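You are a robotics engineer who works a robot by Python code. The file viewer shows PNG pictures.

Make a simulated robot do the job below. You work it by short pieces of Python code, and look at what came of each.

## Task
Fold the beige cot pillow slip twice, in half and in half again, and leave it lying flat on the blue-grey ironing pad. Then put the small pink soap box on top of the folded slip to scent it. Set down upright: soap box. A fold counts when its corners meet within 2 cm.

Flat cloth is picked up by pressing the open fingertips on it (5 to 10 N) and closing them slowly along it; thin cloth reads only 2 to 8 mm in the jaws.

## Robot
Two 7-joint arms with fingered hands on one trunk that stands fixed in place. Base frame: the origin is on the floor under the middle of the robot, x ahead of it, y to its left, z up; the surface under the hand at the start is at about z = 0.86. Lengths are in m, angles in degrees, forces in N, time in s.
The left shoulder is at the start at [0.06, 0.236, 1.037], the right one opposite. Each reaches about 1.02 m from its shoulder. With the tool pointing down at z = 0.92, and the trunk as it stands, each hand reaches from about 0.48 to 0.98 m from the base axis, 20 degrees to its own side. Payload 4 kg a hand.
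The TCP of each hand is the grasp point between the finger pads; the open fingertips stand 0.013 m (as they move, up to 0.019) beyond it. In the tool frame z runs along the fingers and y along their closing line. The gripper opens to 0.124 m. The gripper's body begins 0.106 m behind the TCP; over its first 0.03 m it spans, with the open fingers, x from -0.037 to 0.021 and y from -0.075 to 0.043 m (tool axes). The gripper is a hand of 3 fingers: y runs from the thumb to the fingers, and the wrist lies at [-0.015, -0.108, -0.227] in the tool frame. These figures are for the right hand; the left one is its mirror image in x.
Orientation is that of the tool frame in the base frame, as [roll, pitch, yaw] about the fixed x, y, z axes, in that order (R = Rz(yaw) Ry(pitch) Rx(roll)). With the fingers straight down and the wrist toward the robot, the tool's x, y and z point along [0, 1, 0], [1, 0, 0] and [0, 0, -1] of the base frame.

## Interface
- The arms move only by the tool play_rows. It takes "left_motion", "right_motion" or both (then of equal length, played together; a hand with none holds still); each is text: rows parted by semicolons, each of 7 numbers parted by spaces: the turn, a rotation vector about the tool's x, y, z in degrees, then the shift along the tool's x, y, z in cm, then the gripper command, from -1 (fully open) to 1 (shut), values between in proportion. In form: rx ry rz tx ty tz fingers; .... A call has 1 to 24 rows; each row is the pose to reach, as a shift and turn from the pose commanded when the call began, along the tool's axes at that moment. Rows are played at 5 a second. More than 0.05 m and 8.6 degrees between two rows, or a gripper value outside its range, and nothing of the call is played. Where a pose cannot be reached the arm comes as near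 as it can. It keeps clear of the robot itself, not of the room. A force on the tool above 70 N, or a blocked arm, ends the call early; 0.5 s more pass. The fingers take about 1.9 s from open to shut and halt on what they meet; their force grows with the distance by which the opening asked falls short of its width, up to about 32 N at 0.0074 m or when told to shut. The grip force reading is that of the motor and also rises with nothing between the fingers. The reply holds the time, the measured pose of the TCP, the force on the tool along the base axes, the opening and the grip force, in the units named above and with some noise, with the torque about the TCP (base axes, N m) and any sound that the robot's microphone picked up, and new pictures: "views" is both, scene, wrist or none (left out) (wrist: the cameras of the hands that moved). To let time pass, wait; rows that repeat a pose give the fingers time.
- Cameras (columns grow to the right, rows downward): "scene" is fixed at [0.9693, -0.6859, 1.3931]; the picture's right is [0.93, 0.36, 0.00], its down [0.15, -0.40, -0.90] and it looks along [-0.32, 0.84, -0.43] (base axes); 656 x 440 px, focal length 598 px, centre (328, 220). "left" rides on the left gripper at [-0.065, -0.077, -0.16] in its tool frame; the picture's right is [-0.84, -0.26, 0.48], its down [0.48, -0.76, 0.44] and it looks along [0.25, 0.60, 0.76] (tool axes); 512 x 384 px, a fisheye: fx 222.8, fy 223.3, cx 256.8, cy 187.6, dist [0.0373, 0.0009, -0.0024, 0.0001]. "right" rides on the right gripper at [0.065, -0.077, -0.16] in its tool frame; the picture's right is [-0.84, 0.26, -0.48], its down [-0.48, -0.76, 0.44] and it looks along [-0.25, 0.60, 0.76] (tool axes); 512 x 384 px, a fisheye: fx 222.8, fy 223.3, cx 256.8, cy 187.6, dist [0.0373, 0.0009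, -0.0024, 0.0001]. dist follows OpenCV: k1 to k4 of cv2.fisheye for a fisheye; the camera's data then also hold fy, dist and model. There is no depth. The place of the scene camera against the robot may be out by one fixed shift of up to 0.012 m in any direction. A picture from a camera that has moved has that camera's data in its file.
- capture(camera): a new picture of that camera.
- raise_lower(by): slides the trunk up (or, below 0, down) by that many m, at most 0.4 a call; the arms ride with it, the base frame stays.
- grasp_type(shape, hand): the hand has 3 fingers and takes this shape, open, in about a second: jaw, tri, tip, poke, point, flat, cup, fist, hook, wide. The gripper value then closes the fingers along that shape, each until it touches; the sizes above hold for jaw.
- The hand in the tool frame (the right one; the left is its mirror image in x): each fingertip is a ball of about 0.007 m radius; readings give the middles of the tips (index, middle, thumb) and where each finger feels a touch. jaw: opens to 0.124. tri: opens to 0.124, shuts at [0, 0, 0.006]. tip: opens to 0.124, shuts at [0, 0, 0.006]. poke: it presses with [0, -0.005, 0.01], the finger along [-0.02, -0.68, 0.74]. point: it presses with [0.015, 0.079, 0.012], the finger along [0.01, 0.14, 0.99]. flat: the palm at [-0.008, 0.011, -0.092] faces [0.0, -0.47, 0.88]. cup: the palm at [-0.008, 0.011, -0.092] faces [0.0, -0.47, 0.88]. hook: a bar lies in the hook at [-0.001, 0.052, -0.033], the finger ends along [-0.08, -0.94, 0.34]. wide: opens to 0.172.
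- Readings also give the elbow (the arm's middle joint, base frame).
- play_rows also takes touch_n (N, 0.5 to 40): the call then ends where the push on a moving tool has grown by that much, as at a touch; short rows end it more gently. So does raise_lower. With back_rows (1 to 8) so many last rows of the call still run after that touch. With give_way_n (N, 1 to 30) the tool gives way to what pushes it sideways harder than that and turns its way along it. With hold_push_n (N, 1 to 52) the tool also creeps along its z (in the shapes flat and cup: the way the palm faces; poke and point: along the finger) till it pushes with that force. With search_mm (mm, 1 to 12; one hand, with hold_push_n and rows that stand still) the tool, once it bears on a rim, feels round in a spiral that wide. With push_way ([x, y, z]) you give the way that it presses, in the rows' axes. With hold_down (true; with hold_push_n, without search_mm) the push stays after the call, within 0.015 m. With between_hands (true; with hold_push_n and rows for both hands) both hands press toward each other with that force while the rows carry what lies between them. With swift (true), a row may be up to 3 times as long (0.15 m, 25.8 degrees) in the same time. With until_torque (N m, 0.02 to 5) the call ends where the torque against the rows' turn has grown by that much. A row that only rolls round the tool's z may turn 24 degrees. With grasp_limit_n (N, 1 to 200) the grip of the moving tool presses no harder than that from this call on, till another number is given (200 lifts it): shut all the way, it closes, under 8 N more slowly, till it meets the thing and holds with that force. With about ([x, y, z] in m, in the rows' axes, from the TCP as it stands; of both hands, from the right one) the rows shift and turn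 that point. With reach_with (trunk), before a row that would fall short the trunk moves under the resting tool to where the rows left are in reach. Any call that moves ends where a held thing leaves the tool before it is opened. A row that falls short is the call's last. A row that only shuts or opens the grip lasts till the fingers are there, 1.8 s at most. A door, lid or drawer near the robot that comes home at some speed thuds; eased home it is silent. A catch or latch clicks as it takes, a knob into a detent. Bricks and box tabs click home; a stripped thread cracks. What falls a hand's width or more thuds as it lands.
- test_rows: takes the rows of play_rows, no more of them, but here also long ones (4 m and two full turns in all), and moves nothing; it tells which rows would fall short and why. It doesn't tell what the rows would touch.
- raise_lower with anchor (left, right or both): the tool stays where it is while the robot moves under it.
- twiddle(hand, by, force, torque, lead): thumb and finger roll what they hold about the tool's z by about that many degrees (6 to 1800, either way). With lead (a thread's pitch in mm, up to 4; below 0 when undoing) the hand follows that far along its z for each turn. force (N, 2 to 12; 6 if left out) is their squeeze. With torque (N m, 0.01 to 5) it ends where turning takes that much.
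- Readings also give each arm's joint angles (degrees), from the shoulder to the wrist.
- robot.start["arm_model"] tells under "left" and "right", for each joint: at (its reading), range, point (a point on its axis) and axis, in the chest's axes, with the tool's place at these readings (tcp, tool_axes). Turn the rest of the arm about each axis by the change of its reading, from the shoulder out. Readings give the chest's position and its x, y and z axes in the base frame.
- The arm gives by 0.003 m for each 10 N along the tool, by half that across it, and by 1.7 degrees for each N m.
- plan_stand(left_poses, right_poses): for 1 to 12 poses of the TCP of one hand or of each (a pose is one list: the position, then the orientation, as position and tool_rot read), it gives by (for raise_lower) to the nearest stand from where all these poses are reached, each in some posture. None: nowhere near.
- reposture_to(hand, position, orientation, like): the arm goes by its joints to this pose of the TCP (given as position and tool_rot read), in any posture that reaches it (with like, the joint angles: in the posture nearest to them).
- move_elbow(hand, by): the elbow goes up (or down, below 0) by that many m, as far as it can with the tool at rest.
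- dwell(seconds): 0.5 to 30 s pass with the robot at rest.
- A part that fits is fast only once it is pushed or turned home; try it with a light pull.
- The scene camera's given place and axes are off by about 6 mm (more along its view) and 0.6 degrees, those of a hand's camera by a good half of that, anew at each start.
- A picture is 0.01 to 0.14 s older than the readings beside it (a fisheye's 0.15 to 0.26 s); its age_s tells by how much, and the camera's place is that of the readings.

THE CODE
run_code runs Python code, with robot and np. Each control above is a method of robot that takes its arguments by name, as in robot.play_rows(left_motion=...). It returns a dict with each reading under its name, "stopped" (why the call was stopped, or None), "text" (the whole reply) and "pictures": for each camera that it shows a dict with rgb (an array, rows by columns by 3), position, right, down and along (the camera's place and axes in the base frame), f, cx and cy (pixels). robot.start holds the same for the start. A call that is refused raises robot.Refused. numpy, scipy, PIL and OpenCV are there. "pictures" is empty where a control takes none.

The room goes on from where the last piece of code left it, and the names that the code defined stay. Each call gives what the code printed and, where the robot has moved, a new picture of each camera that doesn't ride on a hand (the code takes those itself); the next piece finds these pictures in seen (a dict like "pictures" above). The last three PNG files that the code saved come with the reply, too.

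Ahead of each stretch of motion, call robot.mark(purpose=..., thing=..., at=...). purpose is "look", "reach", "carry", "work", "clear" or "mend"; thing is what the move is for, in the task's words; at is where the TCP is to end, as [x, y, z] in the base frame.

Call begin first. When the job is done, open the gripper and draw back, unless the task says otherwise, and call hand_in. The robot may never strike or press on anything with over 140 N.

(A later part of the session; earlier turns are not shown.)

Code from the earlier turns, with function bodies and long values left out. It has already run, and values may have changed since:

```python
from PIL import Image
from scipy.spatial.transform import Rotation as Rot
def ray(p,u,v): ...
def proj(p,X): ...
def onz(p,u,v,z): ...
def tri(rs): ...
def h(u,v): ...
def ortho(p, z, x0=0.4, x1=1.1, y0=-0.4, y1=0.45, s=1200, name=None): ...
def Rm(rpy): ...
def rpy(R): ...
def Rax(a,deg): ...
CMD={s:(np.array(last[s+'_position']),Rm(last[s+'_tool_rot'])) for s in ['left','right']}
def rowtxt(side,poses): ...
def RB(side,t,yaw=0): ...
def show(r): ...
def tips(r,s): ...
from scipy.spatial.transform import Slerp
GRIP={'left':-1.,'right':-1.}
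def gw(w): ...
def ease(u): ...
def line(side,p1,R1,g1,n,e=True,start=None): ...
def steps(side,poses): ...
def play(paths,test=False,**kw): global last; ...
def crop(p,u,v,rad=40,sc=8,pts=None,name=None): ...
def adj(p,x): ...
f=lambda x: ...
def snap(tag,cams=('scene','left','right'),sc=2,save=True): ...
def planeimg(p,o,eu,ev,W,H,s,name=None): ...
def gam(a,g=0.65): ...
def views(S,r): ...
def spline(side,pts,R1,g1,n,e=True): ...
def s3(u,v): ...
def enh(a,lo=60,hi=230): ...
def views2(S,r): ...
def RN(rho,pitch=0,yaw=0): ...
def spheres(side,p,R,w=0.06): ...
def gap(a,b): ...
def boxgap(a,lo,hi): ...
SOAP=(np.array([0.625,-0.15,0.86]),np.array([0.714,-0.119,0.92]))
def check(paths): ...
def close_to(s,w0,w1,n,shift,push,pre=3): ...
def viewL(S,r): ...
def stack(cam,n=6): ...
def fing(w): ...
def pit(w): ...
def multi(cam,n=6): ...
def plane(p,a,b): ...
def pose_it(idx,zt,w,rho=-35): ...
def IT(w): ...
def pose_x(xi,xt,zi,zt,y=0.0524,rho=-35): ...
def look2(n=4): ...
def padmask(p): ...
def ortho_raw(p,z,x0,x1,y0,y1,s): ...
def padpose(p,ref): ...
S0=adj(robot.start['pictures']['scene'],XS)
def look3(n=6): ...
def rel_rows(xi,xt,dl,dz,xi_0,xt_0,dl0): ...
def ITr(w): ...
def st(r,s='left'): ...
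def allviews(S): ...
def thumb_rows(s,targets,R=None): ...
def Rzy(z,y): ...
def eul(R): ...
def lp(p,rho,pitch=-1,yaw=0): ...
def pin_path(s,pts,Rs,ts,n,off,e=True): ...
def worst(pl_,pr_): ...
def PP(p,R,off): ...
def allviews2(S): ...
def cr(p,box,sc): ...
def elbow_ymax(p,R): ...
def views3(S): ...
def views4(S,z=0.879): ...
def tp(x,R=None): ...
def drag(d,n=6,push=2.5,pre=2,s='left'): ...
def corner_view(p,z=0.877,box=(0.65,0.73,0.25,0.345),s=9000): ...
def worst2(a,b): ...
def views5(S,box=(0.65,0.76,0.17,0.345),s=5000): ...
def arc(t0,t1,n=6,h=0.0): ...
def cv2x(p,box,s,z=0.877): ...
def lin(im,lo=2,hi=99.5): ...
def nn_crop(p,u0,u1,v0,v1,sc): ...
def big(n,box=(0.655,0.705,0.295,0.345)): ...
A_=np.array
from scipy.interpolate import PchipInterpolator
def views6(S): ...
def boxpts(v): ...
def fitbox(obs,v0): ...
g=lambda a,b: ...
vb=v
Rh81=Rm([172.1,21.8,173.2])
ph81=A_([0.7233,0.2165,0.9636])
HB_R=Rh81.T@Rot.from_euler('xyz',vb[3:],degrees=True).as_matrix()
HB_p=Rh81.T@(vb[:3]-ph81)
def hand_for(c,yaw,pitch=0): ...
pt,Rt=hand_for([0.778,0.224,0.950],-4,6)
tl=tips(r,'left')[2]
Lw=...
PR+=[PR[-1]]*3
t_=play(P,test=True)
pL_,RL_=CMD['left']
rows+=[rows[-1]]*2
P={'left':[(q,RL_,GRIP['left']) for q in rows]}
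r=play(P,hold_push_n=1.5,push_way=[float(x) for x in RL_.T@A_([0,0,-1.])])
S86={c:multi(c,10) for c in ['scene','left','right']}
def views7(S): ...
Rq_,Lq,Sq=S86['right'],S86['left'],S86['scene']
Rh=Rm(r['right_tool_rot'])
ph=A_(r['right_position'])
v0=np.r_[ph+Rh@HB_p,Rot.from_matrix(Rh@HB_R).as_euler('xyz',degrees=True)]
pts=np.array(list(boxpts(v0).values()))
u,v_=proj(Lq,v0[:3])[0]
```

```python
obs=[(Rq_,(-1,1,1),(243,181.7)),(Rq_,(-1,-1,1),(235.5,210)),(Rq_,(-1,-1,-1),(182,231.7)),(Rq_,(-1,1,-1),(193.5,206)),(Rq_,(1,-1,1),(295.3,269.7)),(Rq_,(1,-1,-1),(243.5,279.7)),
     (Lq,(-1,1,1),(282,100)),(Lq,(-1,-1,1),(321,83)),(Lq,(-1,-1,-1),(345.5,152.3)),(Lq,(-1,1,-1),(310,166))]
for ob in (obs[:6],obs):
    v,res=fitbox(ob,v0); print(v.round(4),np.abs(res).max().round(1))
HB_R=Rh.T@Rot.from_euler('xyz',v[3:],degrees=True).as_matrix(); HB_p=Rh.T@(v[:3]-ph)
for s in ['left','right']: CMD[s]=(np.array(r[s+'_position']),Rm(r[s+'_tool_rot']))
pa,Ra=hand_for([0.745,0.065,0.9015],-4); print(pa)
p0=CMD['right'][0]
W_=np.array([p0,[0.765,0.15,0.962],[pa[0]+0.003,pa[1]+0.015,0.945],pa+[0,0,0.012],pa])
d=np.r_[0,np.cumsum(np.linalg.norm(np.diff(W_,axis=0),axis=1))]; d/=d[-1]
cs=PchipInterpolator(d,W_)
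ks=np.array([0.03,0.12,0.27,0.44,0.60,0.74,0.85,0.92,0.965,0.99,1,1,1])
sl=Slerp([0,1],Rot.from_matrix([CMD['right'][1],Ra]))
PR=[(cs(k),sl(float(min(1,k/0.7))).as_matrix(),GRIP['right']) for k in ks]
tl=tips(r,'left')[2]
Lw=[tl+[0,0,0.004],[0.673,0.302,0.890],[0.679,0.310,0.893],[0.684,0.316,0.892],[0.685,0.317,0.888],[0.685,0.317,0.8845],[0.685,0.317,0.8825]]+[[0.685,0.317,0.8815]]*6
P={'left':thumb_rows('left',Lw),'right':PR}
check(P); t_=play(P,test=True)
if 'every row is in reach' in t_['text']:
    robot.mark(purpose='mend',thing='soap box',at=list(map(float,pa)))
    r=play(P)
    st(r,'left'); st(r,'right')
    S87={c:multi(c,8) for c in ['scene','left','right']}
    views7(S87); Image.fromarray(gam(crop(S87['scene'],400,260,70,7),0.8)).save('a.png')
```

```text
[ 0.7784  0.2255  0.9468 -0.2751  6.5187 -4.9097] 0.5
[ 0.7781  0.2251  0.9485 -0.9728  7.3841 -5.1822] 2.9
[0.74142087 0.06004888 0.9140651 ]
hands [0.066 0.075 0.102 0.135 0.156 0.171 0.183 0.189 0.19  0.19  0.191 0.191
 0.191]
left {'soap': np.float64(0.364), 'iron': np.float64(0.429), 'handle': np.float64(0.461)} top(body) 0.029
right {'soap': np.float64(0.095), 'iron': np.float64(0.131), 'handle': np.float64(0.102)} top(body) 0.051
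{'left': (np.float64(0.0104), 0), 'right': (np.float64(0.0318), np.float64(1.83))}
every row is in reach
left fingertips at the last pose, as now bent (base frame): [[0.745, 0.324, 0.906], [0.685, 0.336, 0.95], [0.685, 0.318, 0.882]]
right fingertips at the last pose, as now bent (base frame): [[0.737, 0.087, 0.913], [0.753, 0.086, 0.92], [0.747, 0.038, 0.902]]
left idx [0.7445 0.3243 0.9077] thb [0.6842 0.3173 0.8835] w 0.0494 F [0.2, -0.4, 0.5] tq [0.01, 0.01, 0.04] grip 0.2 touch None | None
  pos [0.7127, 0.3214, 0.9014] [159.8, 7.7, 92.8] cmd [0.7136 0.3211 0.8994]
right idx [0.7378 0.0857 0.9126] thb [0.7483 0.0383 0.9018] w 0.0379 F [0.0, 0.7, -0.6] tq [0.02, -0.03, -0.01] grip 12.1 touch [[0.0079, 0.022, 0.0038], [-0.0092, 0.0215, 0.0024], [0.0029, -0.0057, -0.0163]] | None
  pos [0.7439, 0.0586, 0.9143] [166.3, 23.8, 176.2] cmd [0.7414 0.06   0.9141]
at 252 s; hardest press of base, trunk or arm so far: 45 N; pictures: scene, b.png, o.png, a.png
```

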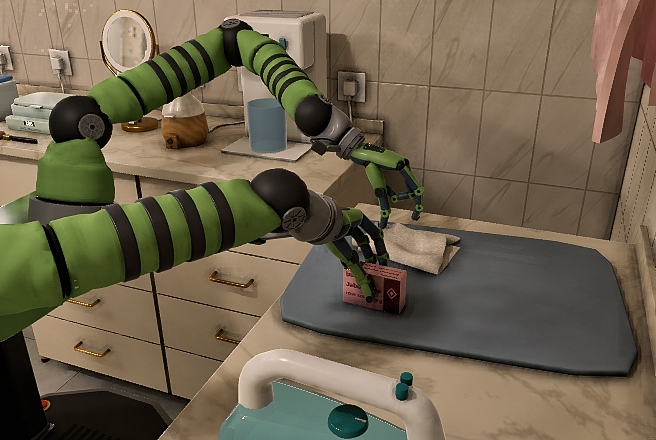

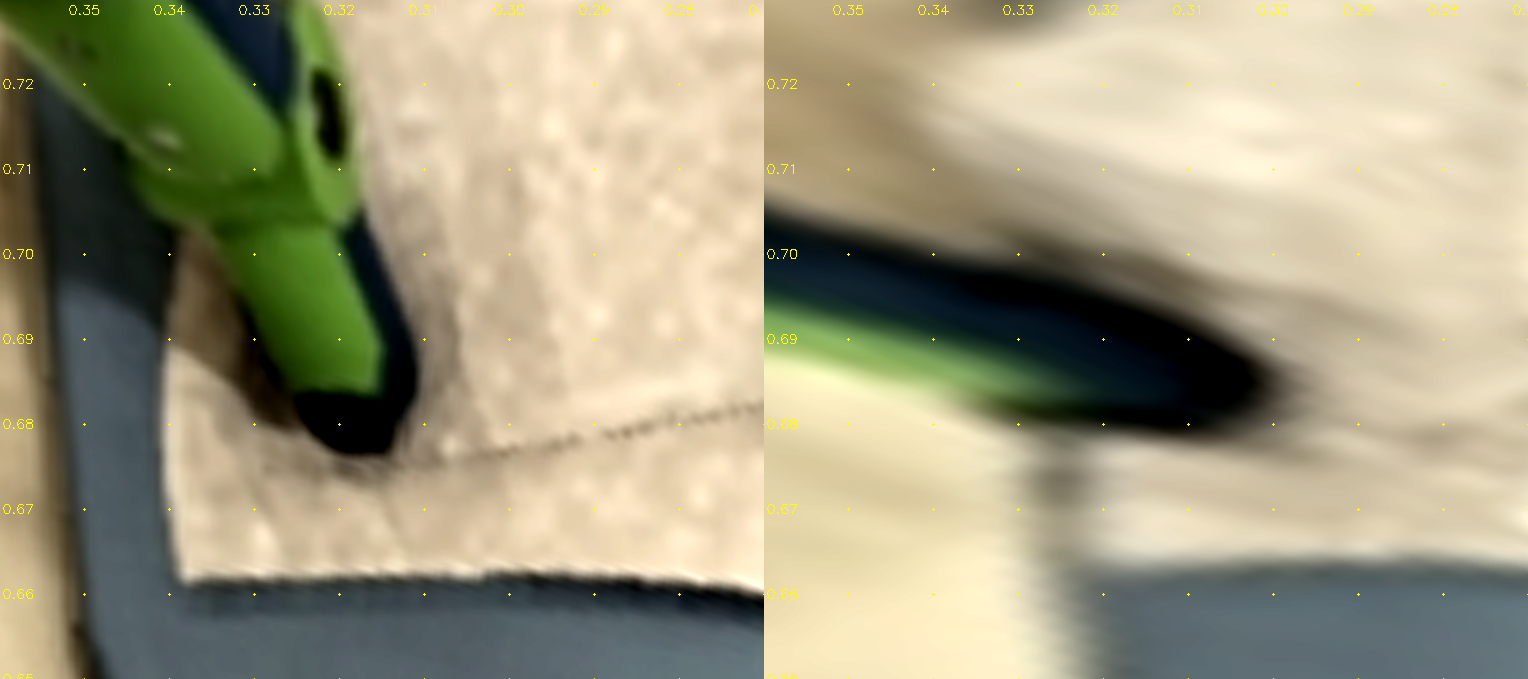

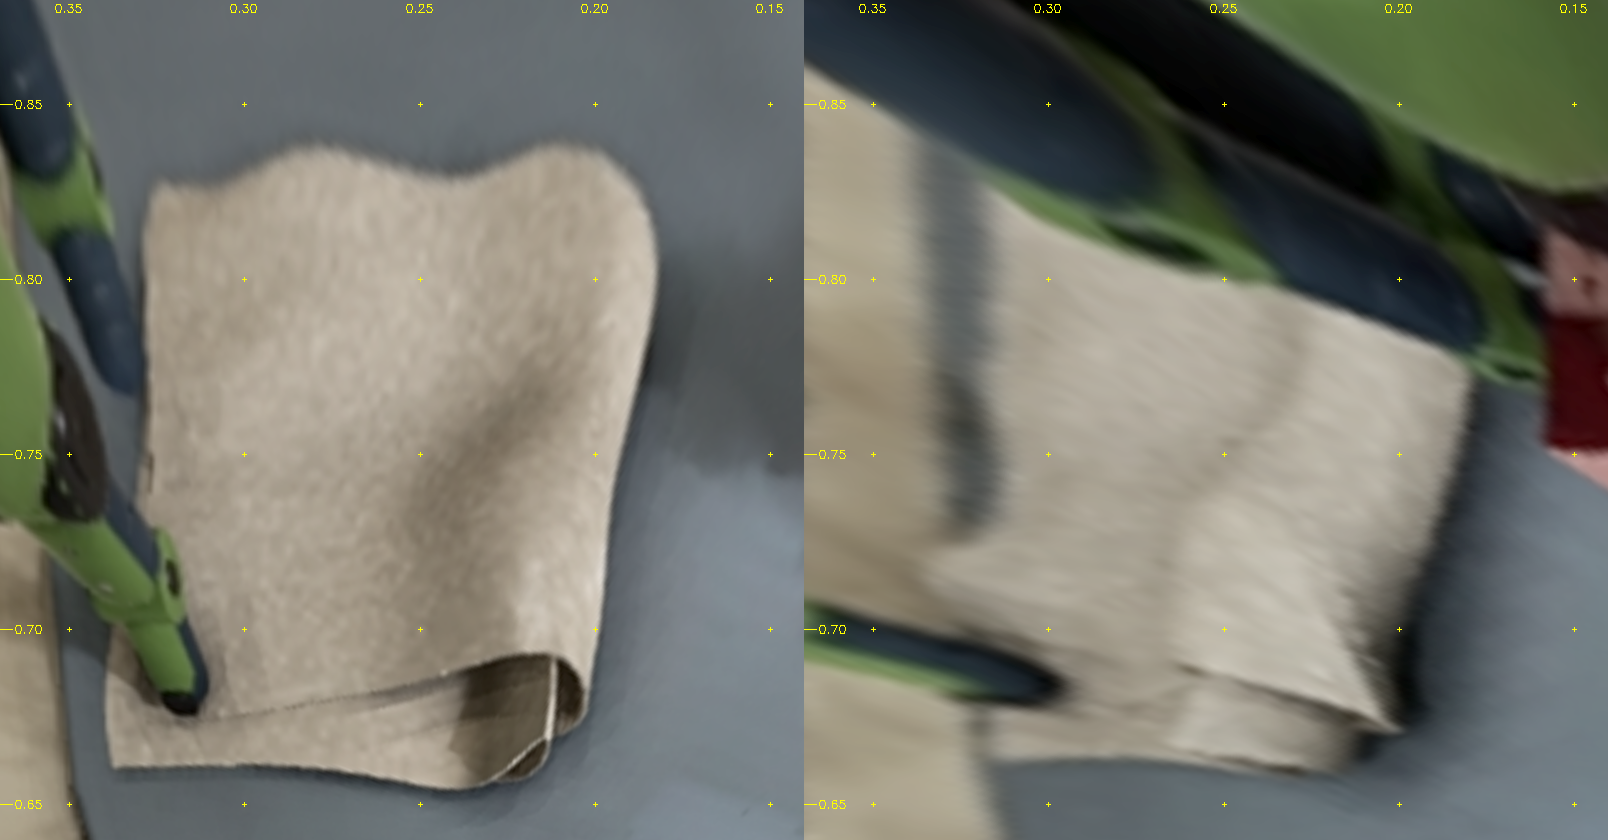

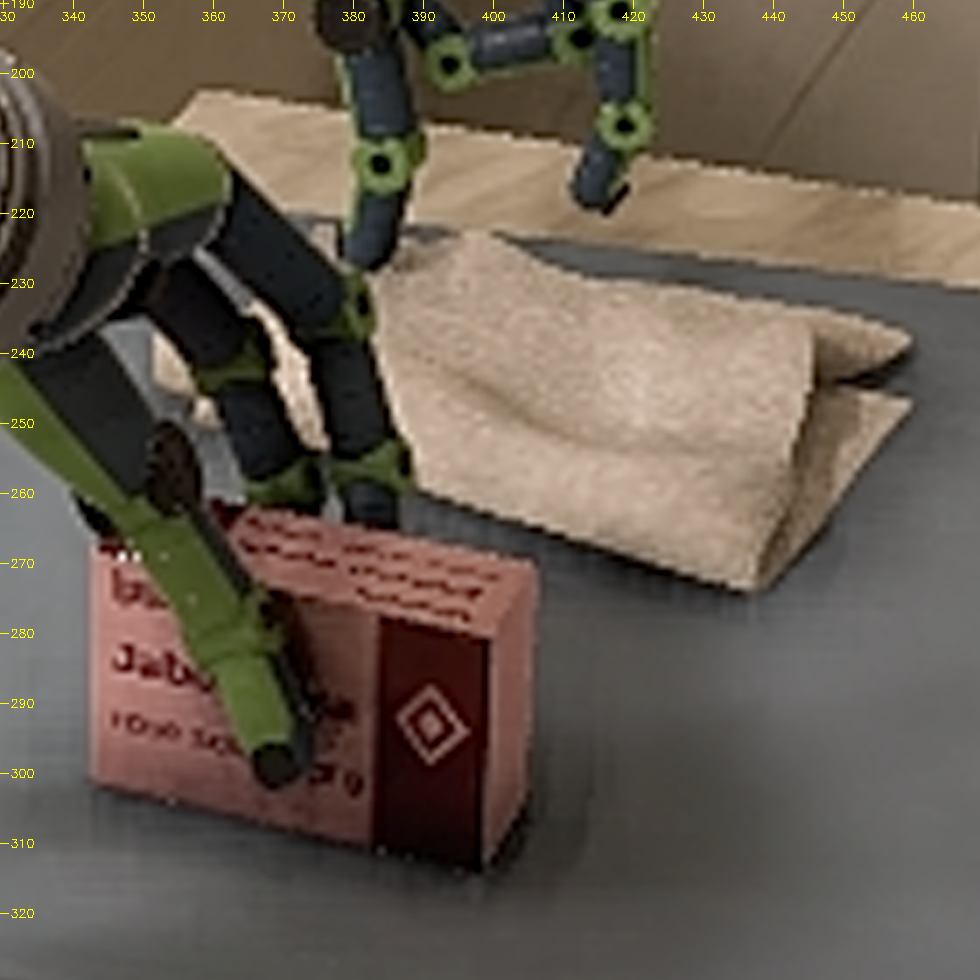

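```python
SOAP0=SOAP
SOAP=(A_([0.702,0.044,0.872]),A_([0.793,0.082,0.932]))
CMD['right']=(np.array(r['right_position']),Rm(r['right_tool_rot']))
p0,R0_=CMD['right']
Rd=Rax([0,0,1],0)@Rax([1,0,0],14)@RB('right',30); print(Rot.from_matrix(Rd).as_euler('xyz',degrees=True))
wd=0.012; THj=A_([0,-(0.008+wd/2),0.007])
print('tips rel thumb',np.round([Rd@(A_(t)-THj) for t in ([0.008,0.007+wd/2,0.005],[-0.009,0.007+wd/2,0.005])],4))
pd=A_([0.808,0.260,0.8835])-Rd@THj
dn=A_([0,0,-0.001])
PR=[(p0+dn,R0_,gw(0.038)),(p0+dn,R0_,gw(0.05)),(p0+dn,R0_,gw(0.062))]
W_=np.array([p0,p0+[-0.001,0,0.025],p0+[0.004,0.012,0.052],[0.775,0.16,0.968],[pd[0]-0.003,pd[1]-0.006,0.935],pd+[0,0.002,0.015],pd])
d=np.r_[0,np.cumsum(np.linalg.norm(np.diff(W_,axis=0),axis=1))]; d/=d[-1]
cs=PchipInterpolator(d,W_)
ks=np.array([0.015,0.06,0.13,0.22,0.33,0.45,0.57,0.68,0.78,0.86,0.92,0.96,0.985,1,1,1])
sl=Slerp([0,1],Rot.from_matrix([R0_,Rd]))
for k in ks:
    a=float(np.clip((k-0.2)/0.5,0,1)); PR.append((cs(k),sl(a).as_matrix(),gw(0.062+(wd-0.062)*a)))
pL_,RL_=CMD['left']
P={'right':PR,'left':[(pL_+A_([0,0,-0.001]),RL_,GRIP['left'])]*len(PR)}
check(P); t_=play(P,test=True)
print([round(min(boxgap(a,*SOAP) for a in spheres('right',pd+A_([0,dy,0]),Rd,wd)),3) for dy in (0,-0.025,-0.05)])
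```

```text
[163.93893378  29.02216045 172.04872825]
tips rel thumb [[-0.0079  0.0267  0.0043]
 [ 0.0068  0.0247  0.0126]]
hands [0.193 0.19  0.187 0.185 0.181 0.175 0.166 0.154 0.124 0.096 0.066 0.04
 0.027 0.02  0.02  0.023 0.024 0.024 0.024]
right {'soap': np.float64(-0.005), 'iron': np.float64(0.129), 'handle': np.float64(0.1)} top(body) 0.027
left {'soap': np.float64(0.213), 'iron': np.float64(0.443), 'handle': np.float64(0.476)} top(body) 0.028
{'right': (np.float64(0.0414), np.float64(1.54)), 'left': (np.float64(0.001), 0)}
every row is in reach
left fingertips at the last pose, as now bent (base frame): [[0.745, 0.324, 0.905], [0.685, 0.336, 0.949], [0.685, 0.318, 0.881]]
right fingertips at the last pose, as now bent (base frame): [[0.8, 0.299, 0.892], [0.814, 0.298, 0.9], [0.808, 0.252, 0.881]]
Traceback (most recent call last):
  File "code158", line 21, in <module>
    print([round(min(boxgap(a,*SOAP) for a in spheres('right',pd+A_([0,dy,0]),Rd,wd)),3) for dy in (0,-0.025,-0.05)])
                 ~~~^^^^^^^^^^^^^^^^^^^^^^^^^^^^^^^^^^^^^^^^^^^^^^^^^^^^^^^^^^^^^^^^^
  File "code158", line 21, in <genexpr>
    print([round(min(boxgap(a,*SOAP) for a in spheres('right',pd+A_([0,dy,0]),Rd,wd)),3) for dy in (0,-0.025,-0.05)])
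                     ~~~~~~^^^^^^^^^
  File "code40", line 9, in boxgap
    def boxgap(a,lo,hi): return min(np.linalg.norm(c-np.clip(c,lo,hi))-rad for c,rad in a)
                                ~~~^^^^^^^^^^^^^^^^^^^^^^^^^^^^^^^^^^^^^^^^^^^^^^^^^^^^^^^
  File "code40", line 9, in <genexpr>
    def boxgap(a,lo,hi): return min(np.linalg.norm(c-np.clip(c,lo,hi))-rad for c,rad in a)
                                                                               ^^^^^
ValueError: too many values to unpack (expected 2)
at 252 s; hardest press of base, trunk or arm so far: 45 N; pictures: scene
```

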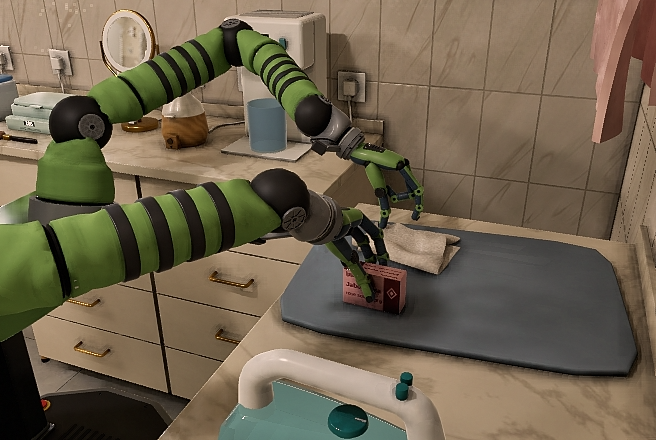

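```python
PR=[(p0+dn,R0_,gw(0.038)),(p0+dn,R0_,gw(0.05)),(p0+dn,R0_,gw(0.062))]
W_=np.array([p0,p0+[-0.001,0,0.028],p0+[0.004,0.010,0.058],[0.778,0.16,0.972],[pd[0],pd[1]-0.010,0.932],pd+[0,0.001,0.015],pd])
d=np.r_[0,np.cumsum(np.linalg.norm(np.diff(W_,axis=0),axis=1))]; d/=d[-1]
cs=PchipInterpolator(d,W_)
for k in ks:
    a=float(np.clip((k-0.22)/0.5,0,1)); PR.append((cs(k),sl(a).as_matrix(),gw(0.062+(wd-0.062)*a)))
P={'right':PR,'left':[(pL_+A_([0,0,-0.001]),RL_,GRIP['left'])]*len(PR)}
print([round(boxgap(spheres('right',q,R_,(1-g_)*0.062),*SOAP),3) for q,R_,g_ in PR])
print([round(boxgap(spheres('right',pd+A_([0,dy,0]),Rd,wd),*SOAP),3) for dy in (0,-0.025,-0.05)])
check(P); t_=play(P,test=True)
if 'every row is in reach' in t_['text']:
    robot.mark(purpose='reach',thing='pillow slip',at=list(map(float,pd)))
    r=play(P)
    st(r,'left'); st(r,'right'); print(tips(r,'right').round(4))
    S88={c:multi(c,8) for c in ['scene','left','right']}
    views7(S88); Image.fromarray(gam(crop(S88['scene'],405,255,70,7),0.8)).save('a.png')
    Image.fromarray(gam(S88['left']['rgb'],0.85)).resize((1280,960),Image.LANCZOS).save('b.png')
```

```text
[np.float64(-0.005), np.float64(0.001), np.float64(0.007), np.float64(0.007), np.float64(0.008), np.float64(0.014), np.float64(0.019), np.float64(0.019), np.float64(0.038), np.float64(0.071), np.float64(0.089), np.float64(0.097), np.float64(0.096), np.float64(0.093), np.float64(0.088), np.float64(0.084), np.float64(0.081), np.float64(0.081), np.float64(0.081)]
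[np.float64(0.081), np.float64(0.061), np.float64(0.044)]
hands [0.193 0.19  0.187 0.185 0.181 0.176 0.169 0.158 0.13  0.103 0.075 0.049
 0.032 0.022 0.021 0.023 0.024 0.024 0.024]
right {'soap': np.float64(-0.005), 'iron': np.float64(0.129), 'handle': np.float64(0.1)} top(body) 0.027
left {'soap': np.float64(0.213), 'iron': np.float64(0.443), 'handle': np.float64(0.476)} top(body) 0.028
{'right': (np.float64(0.0431), np.float64(1.54)), 'left': (np.float64(0.001), 0)}
every row is in reach
left fingertips at the last pose, as now bent (base frame): [[0.745, 0.324, 0.905], [0.685, 0.336, 0.949], [0.685, 0.318, 0.881]]
right fingertips at the last pose, as now bent (base frame): [[0.8, 0.299, 0.892], [0.814, 0.298, 0.9], [0.808, 0.252, 0.881]]
left idx [0.7443 0.3239 0.9055] thb [0.684  0.3169 0.8813] w 0.0488 F [0.7, 0.4, 2.2] tq [-0.02, 0.04, 0.05] grip 0.1 touch None | None
  pos [0.7125, 0.321, 0.8992] [159.8, 7.7, 92.8] cmd [0.7136 0.3211 0.8984]
right idx [0.8001 0.2876 0.8897] thb [0.8078 0.2597 0.885 ] w 0.012 F [-0.4, -0.9, 0.7] tq [0.0, 0.02, -0.01] grip 0.0 touch None | None
  pos [0.8042, 0.2724, 0.8946] [163.9, 29.0, 172.0] cmd [0.8045 0.2721 0.8928]
[[0.8001 0.2876 0.8897]
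 [0.8148 0.2854 0.8982]
 [0.8078 0.2597 0.885 ]]
at 257 s; hardest press of base, trunk or arm so far: 45 N; pictures: scene, o.png, a.png, b.png
```

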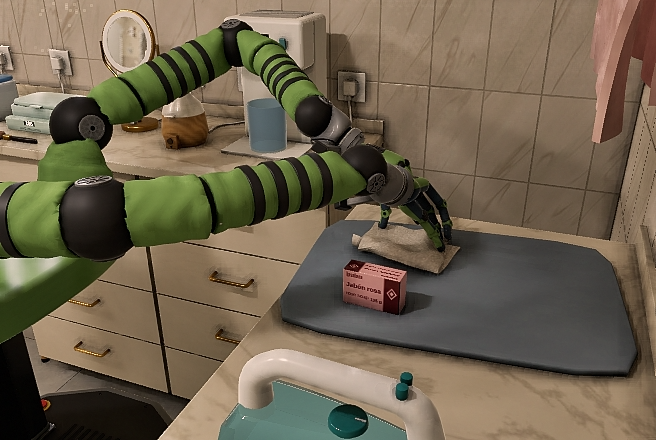

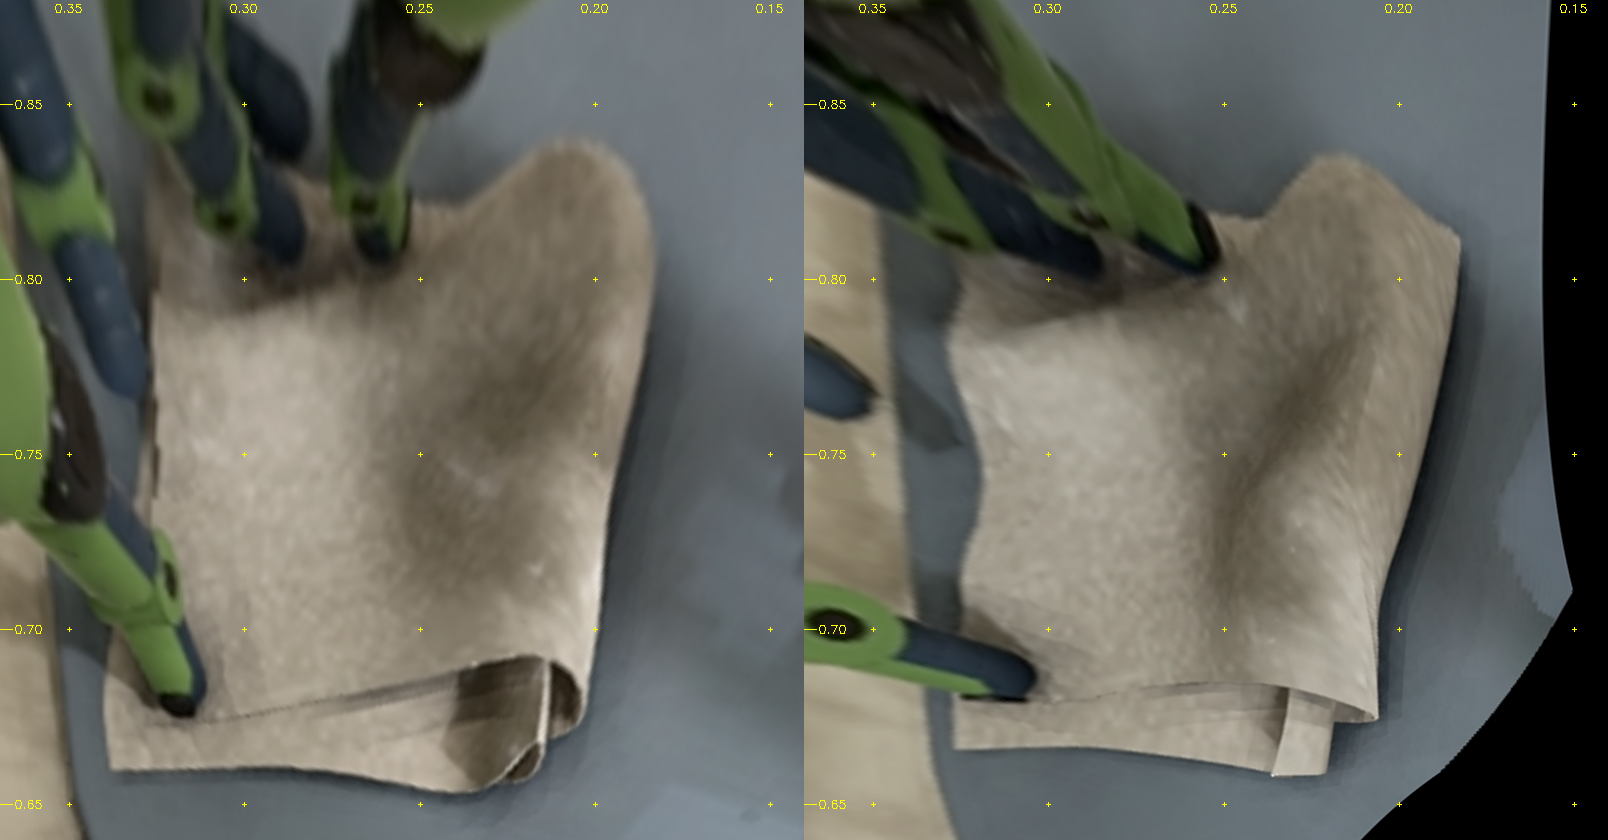

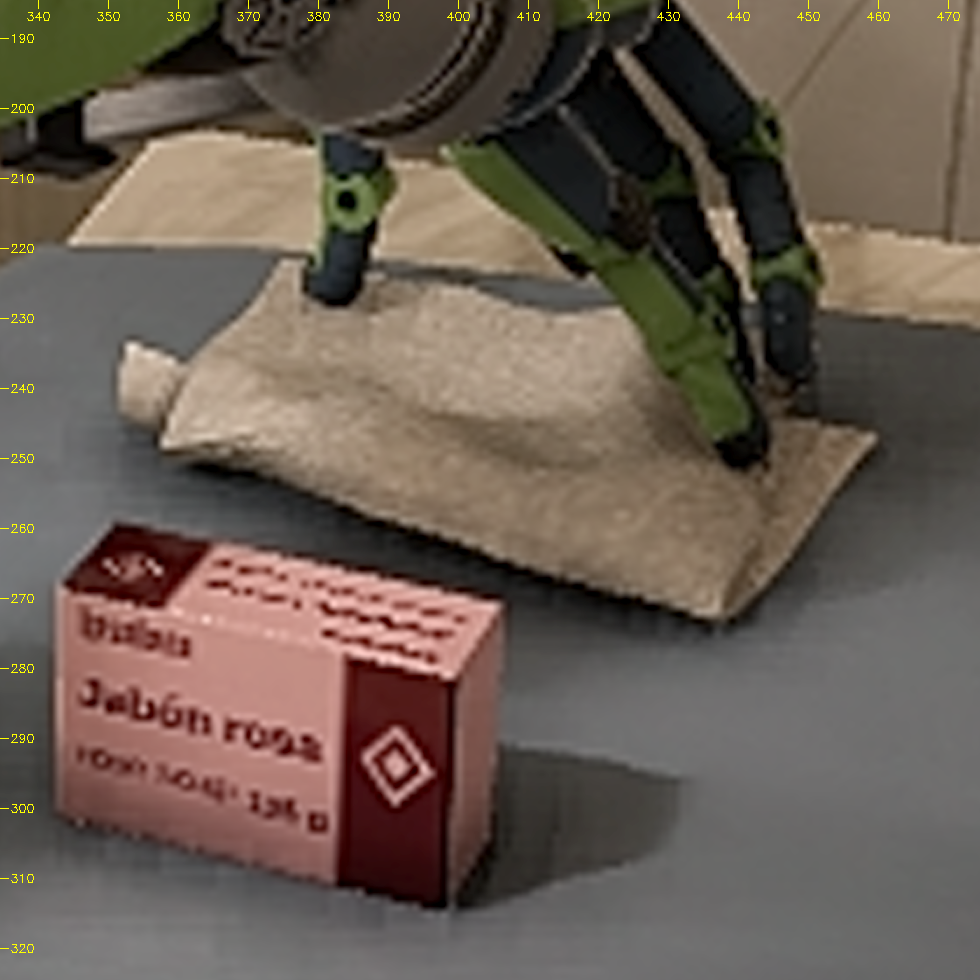

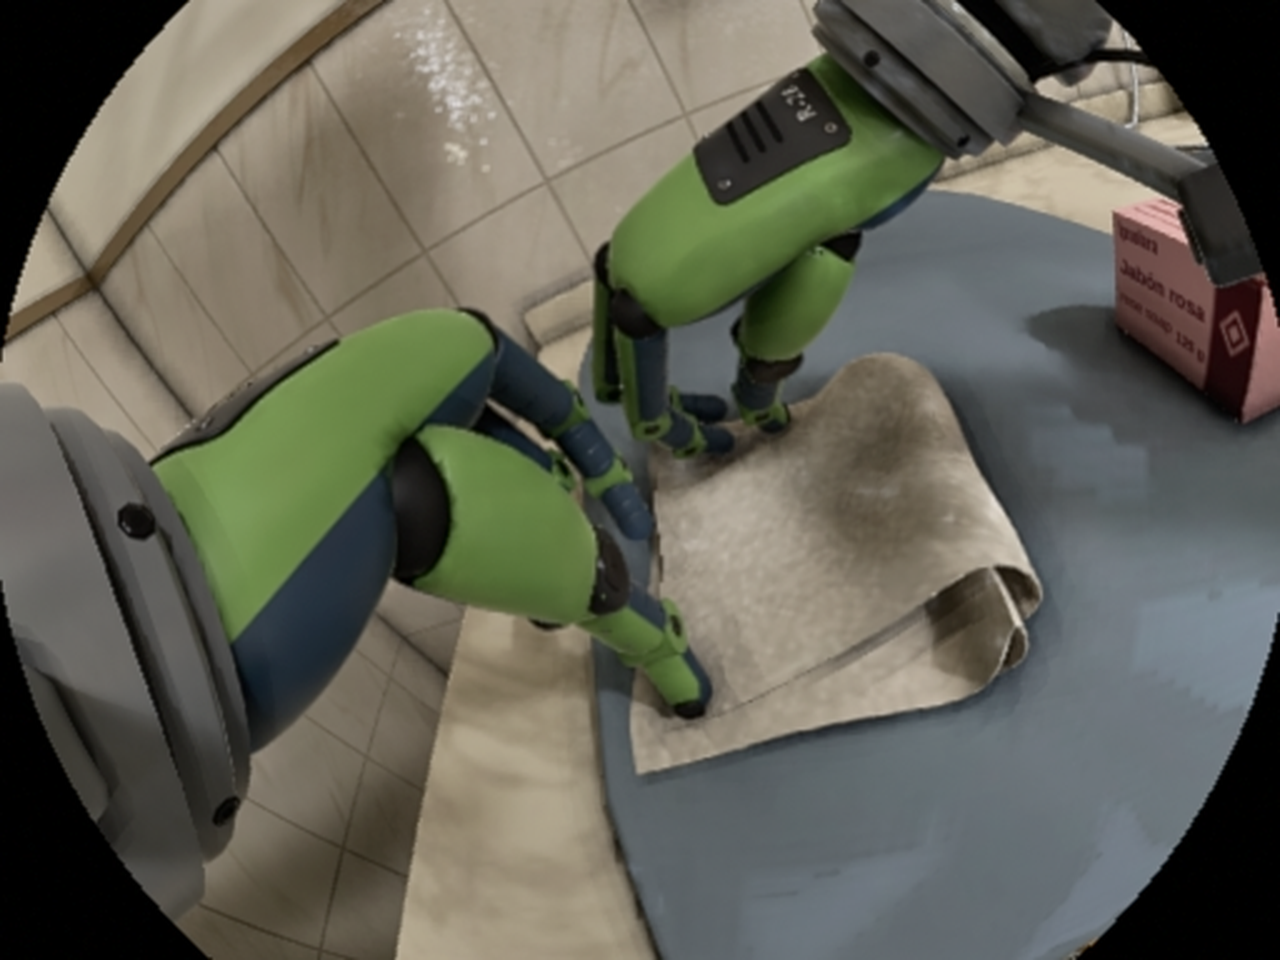

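```python
pR_,RR_=CMD['right']
rows=[pR_+A_([0,0,-0.001]),pR_+A_([0,0,-0.002]),pR_+A_([0,-0.0005,-0.0022])]
rows+=[pR_+np.array([0.002*k,-0.0005-0.040*k,-0.0022]) for k in ease(np.arange(1,14)/13)]
rows+=[rows[-1]]*2
P={'right':[(q,RR_,GRIP['right']) for q in rows]}
robot.mark(purpose='work',thing='pillow slip',at=list(map(float,rows[-1])))
r=play(P,hold_push_n=1.8,push_way=[float(x) for x in RR_.T@A_([0,0,-1.])])
st(r,'left'); st(r,'right')
S89={c:multi(c,8) for c in ['scene','left','right']}
views7(S89); Image.fromarray(gam(crop(S89['scene'],405,255,70,7),0.8)).save('a.png')
Image.fromarray(gam(S89['left']['rgb'],0.85)).resize((1280,960),Image.LANCZOS).save('b.png')
```

```text
left idx [0.7441 0.3239 0.9055] thb [0.6838 0.3169 0.8813] w 0.0488 F [1.0, -0.8, 3.0] tq [0.01, 0.08, 0.0] grip 0.1 touch None | None
  pos [0.7123, 0.321, 0.8992] [159.8, 7.7, 92.8] cmd [0.7136 0.3211 0.8984]
right idx [0.8018 0.2479 0.8877] thb [0.8104 0.2192 0.8837] w 0.0118 F [-0.3, 2.3, 1.3] tq [-0.01, -0.05, -0.03] grip 0.1 touch None | None
  pos [0.806, 0.2327, 0.8925] [163.8, 29.0, 172.0] cmd [0.806  0.2327 0.8925]
at 260 s; hardest press of base, trunk or arm so far: 45 N; pictures: scene, o.png, a.png, b.png
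```

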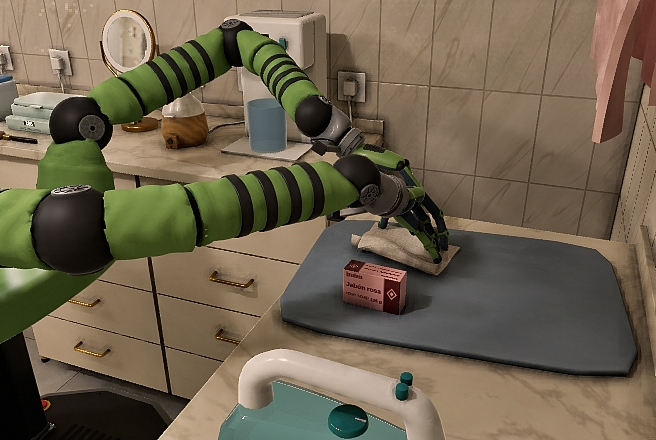

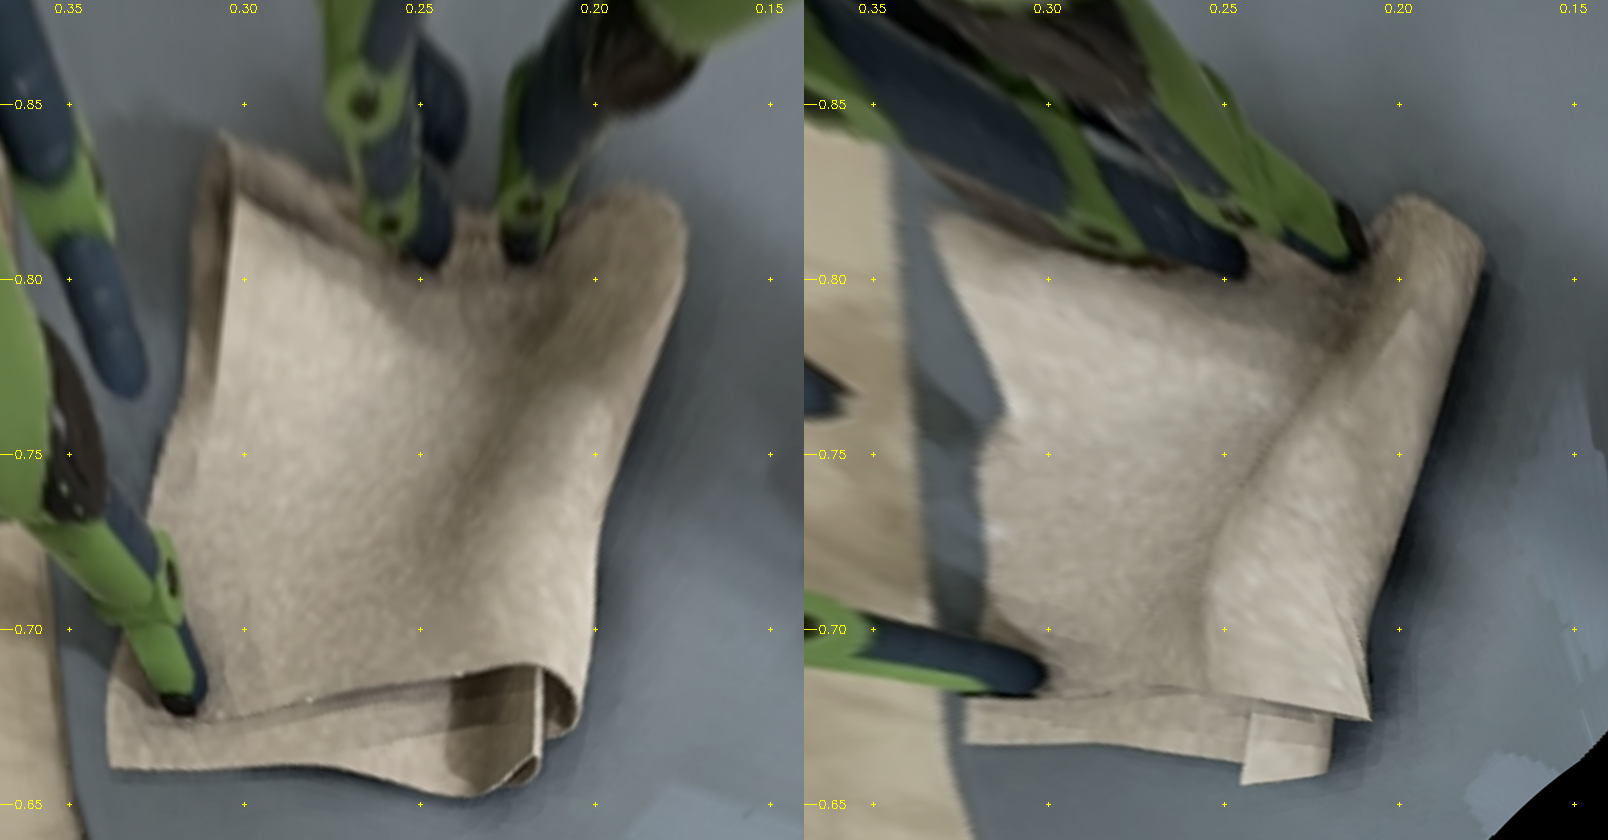

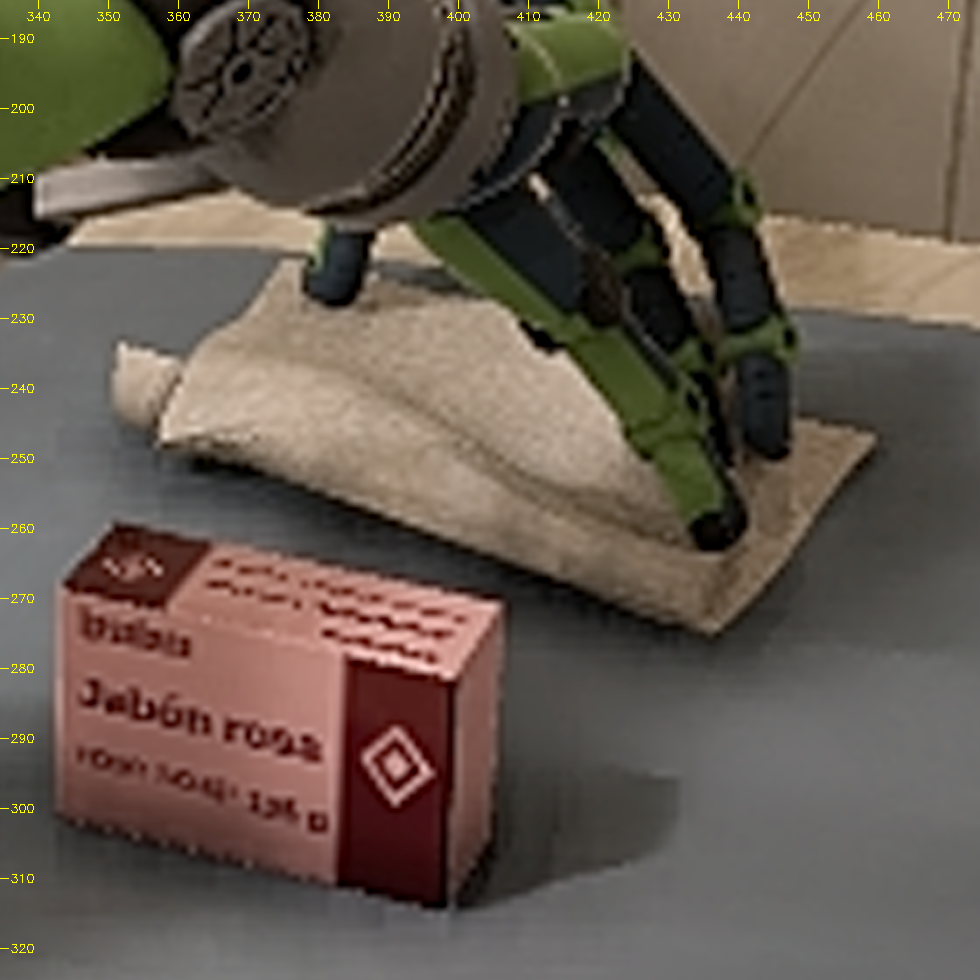

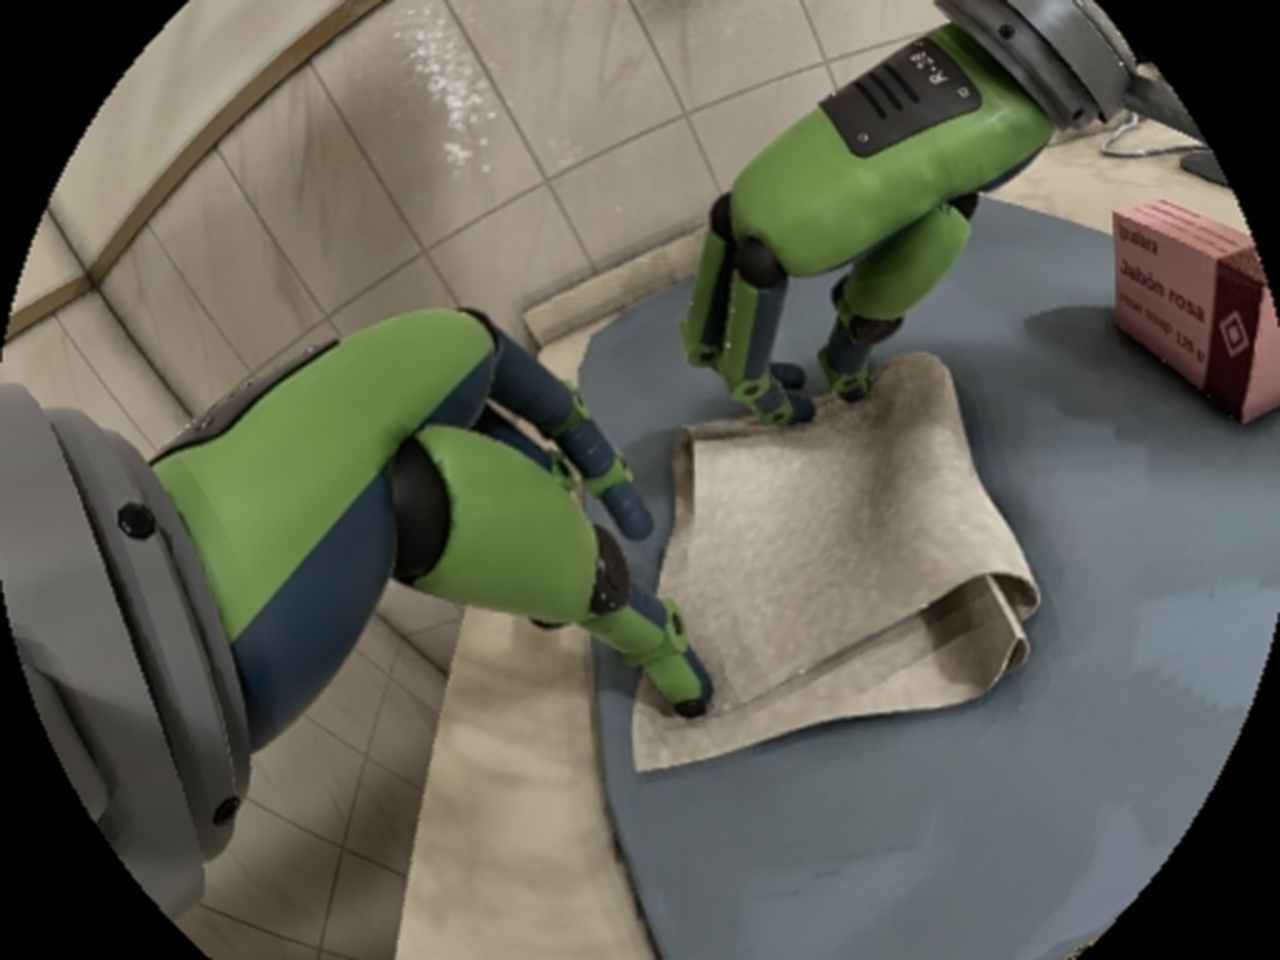

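```python
pR_,RR_=CMD['right']
rows=[pR_+A_(d_) for d_ in ([0,0,0.003],[0,0,0.010],[-0.001,-0.002,0.021],[-0.003,-0.007,0.035],[-0.006,-0.015,0.05],[-0.009,-0.024,0.06],[-0.010,-0.028,0.064])]
P={'right':[(q,RR_,GRIP['right']) for q in rows]}
robot.mark(purpose='clear',thing='pillow slip',at=list(map(float,rows[-1])))
r=play(P)
st(r,'left'); st(r,'right')
S90={c:multi(c,10) for c in ['scene','left','right']}
views7(S90); Image.fromarray(gam(crop(S90['scene'],410,245,62,8),0.8)).save('a.png')
Image.fromarray(gam(S90['left']['rgb'],0.85)).resize((1280,960),Image.LANCZOS).save('b.png')
```

```text
left idx [0.7442 0.3238 0.9056] thb [0.6839 0.3168 0.8814] w 0.0494 F [0.7, -0.4, 2.7] tq [-0.01, 0.05, 0.01] grip 0.2 touch None | None
  pos [0.7124, 0.3209, 0.8993] [159.8, 7.7, 92.8] cmd [0.7136 0.3211 0.8984]
right idx [0.7933 0.2208 0.9511] thb [0.8019 0.1937 0.946 ] w 0.0119 F [-0.3, -0.1, 0.0] tq [0.0, 0.04, 0.0] grip 0.0 touch None | None
  pos [0.7974, 0.2056, 0.956] [163.9, 29.0, 172.0] cmd [0.796  0.2047 0.9565]
at 262 s; hardest press of base, trunk or arm so far: 45 N; pictures: scene, o.png, a.png, b.png
```

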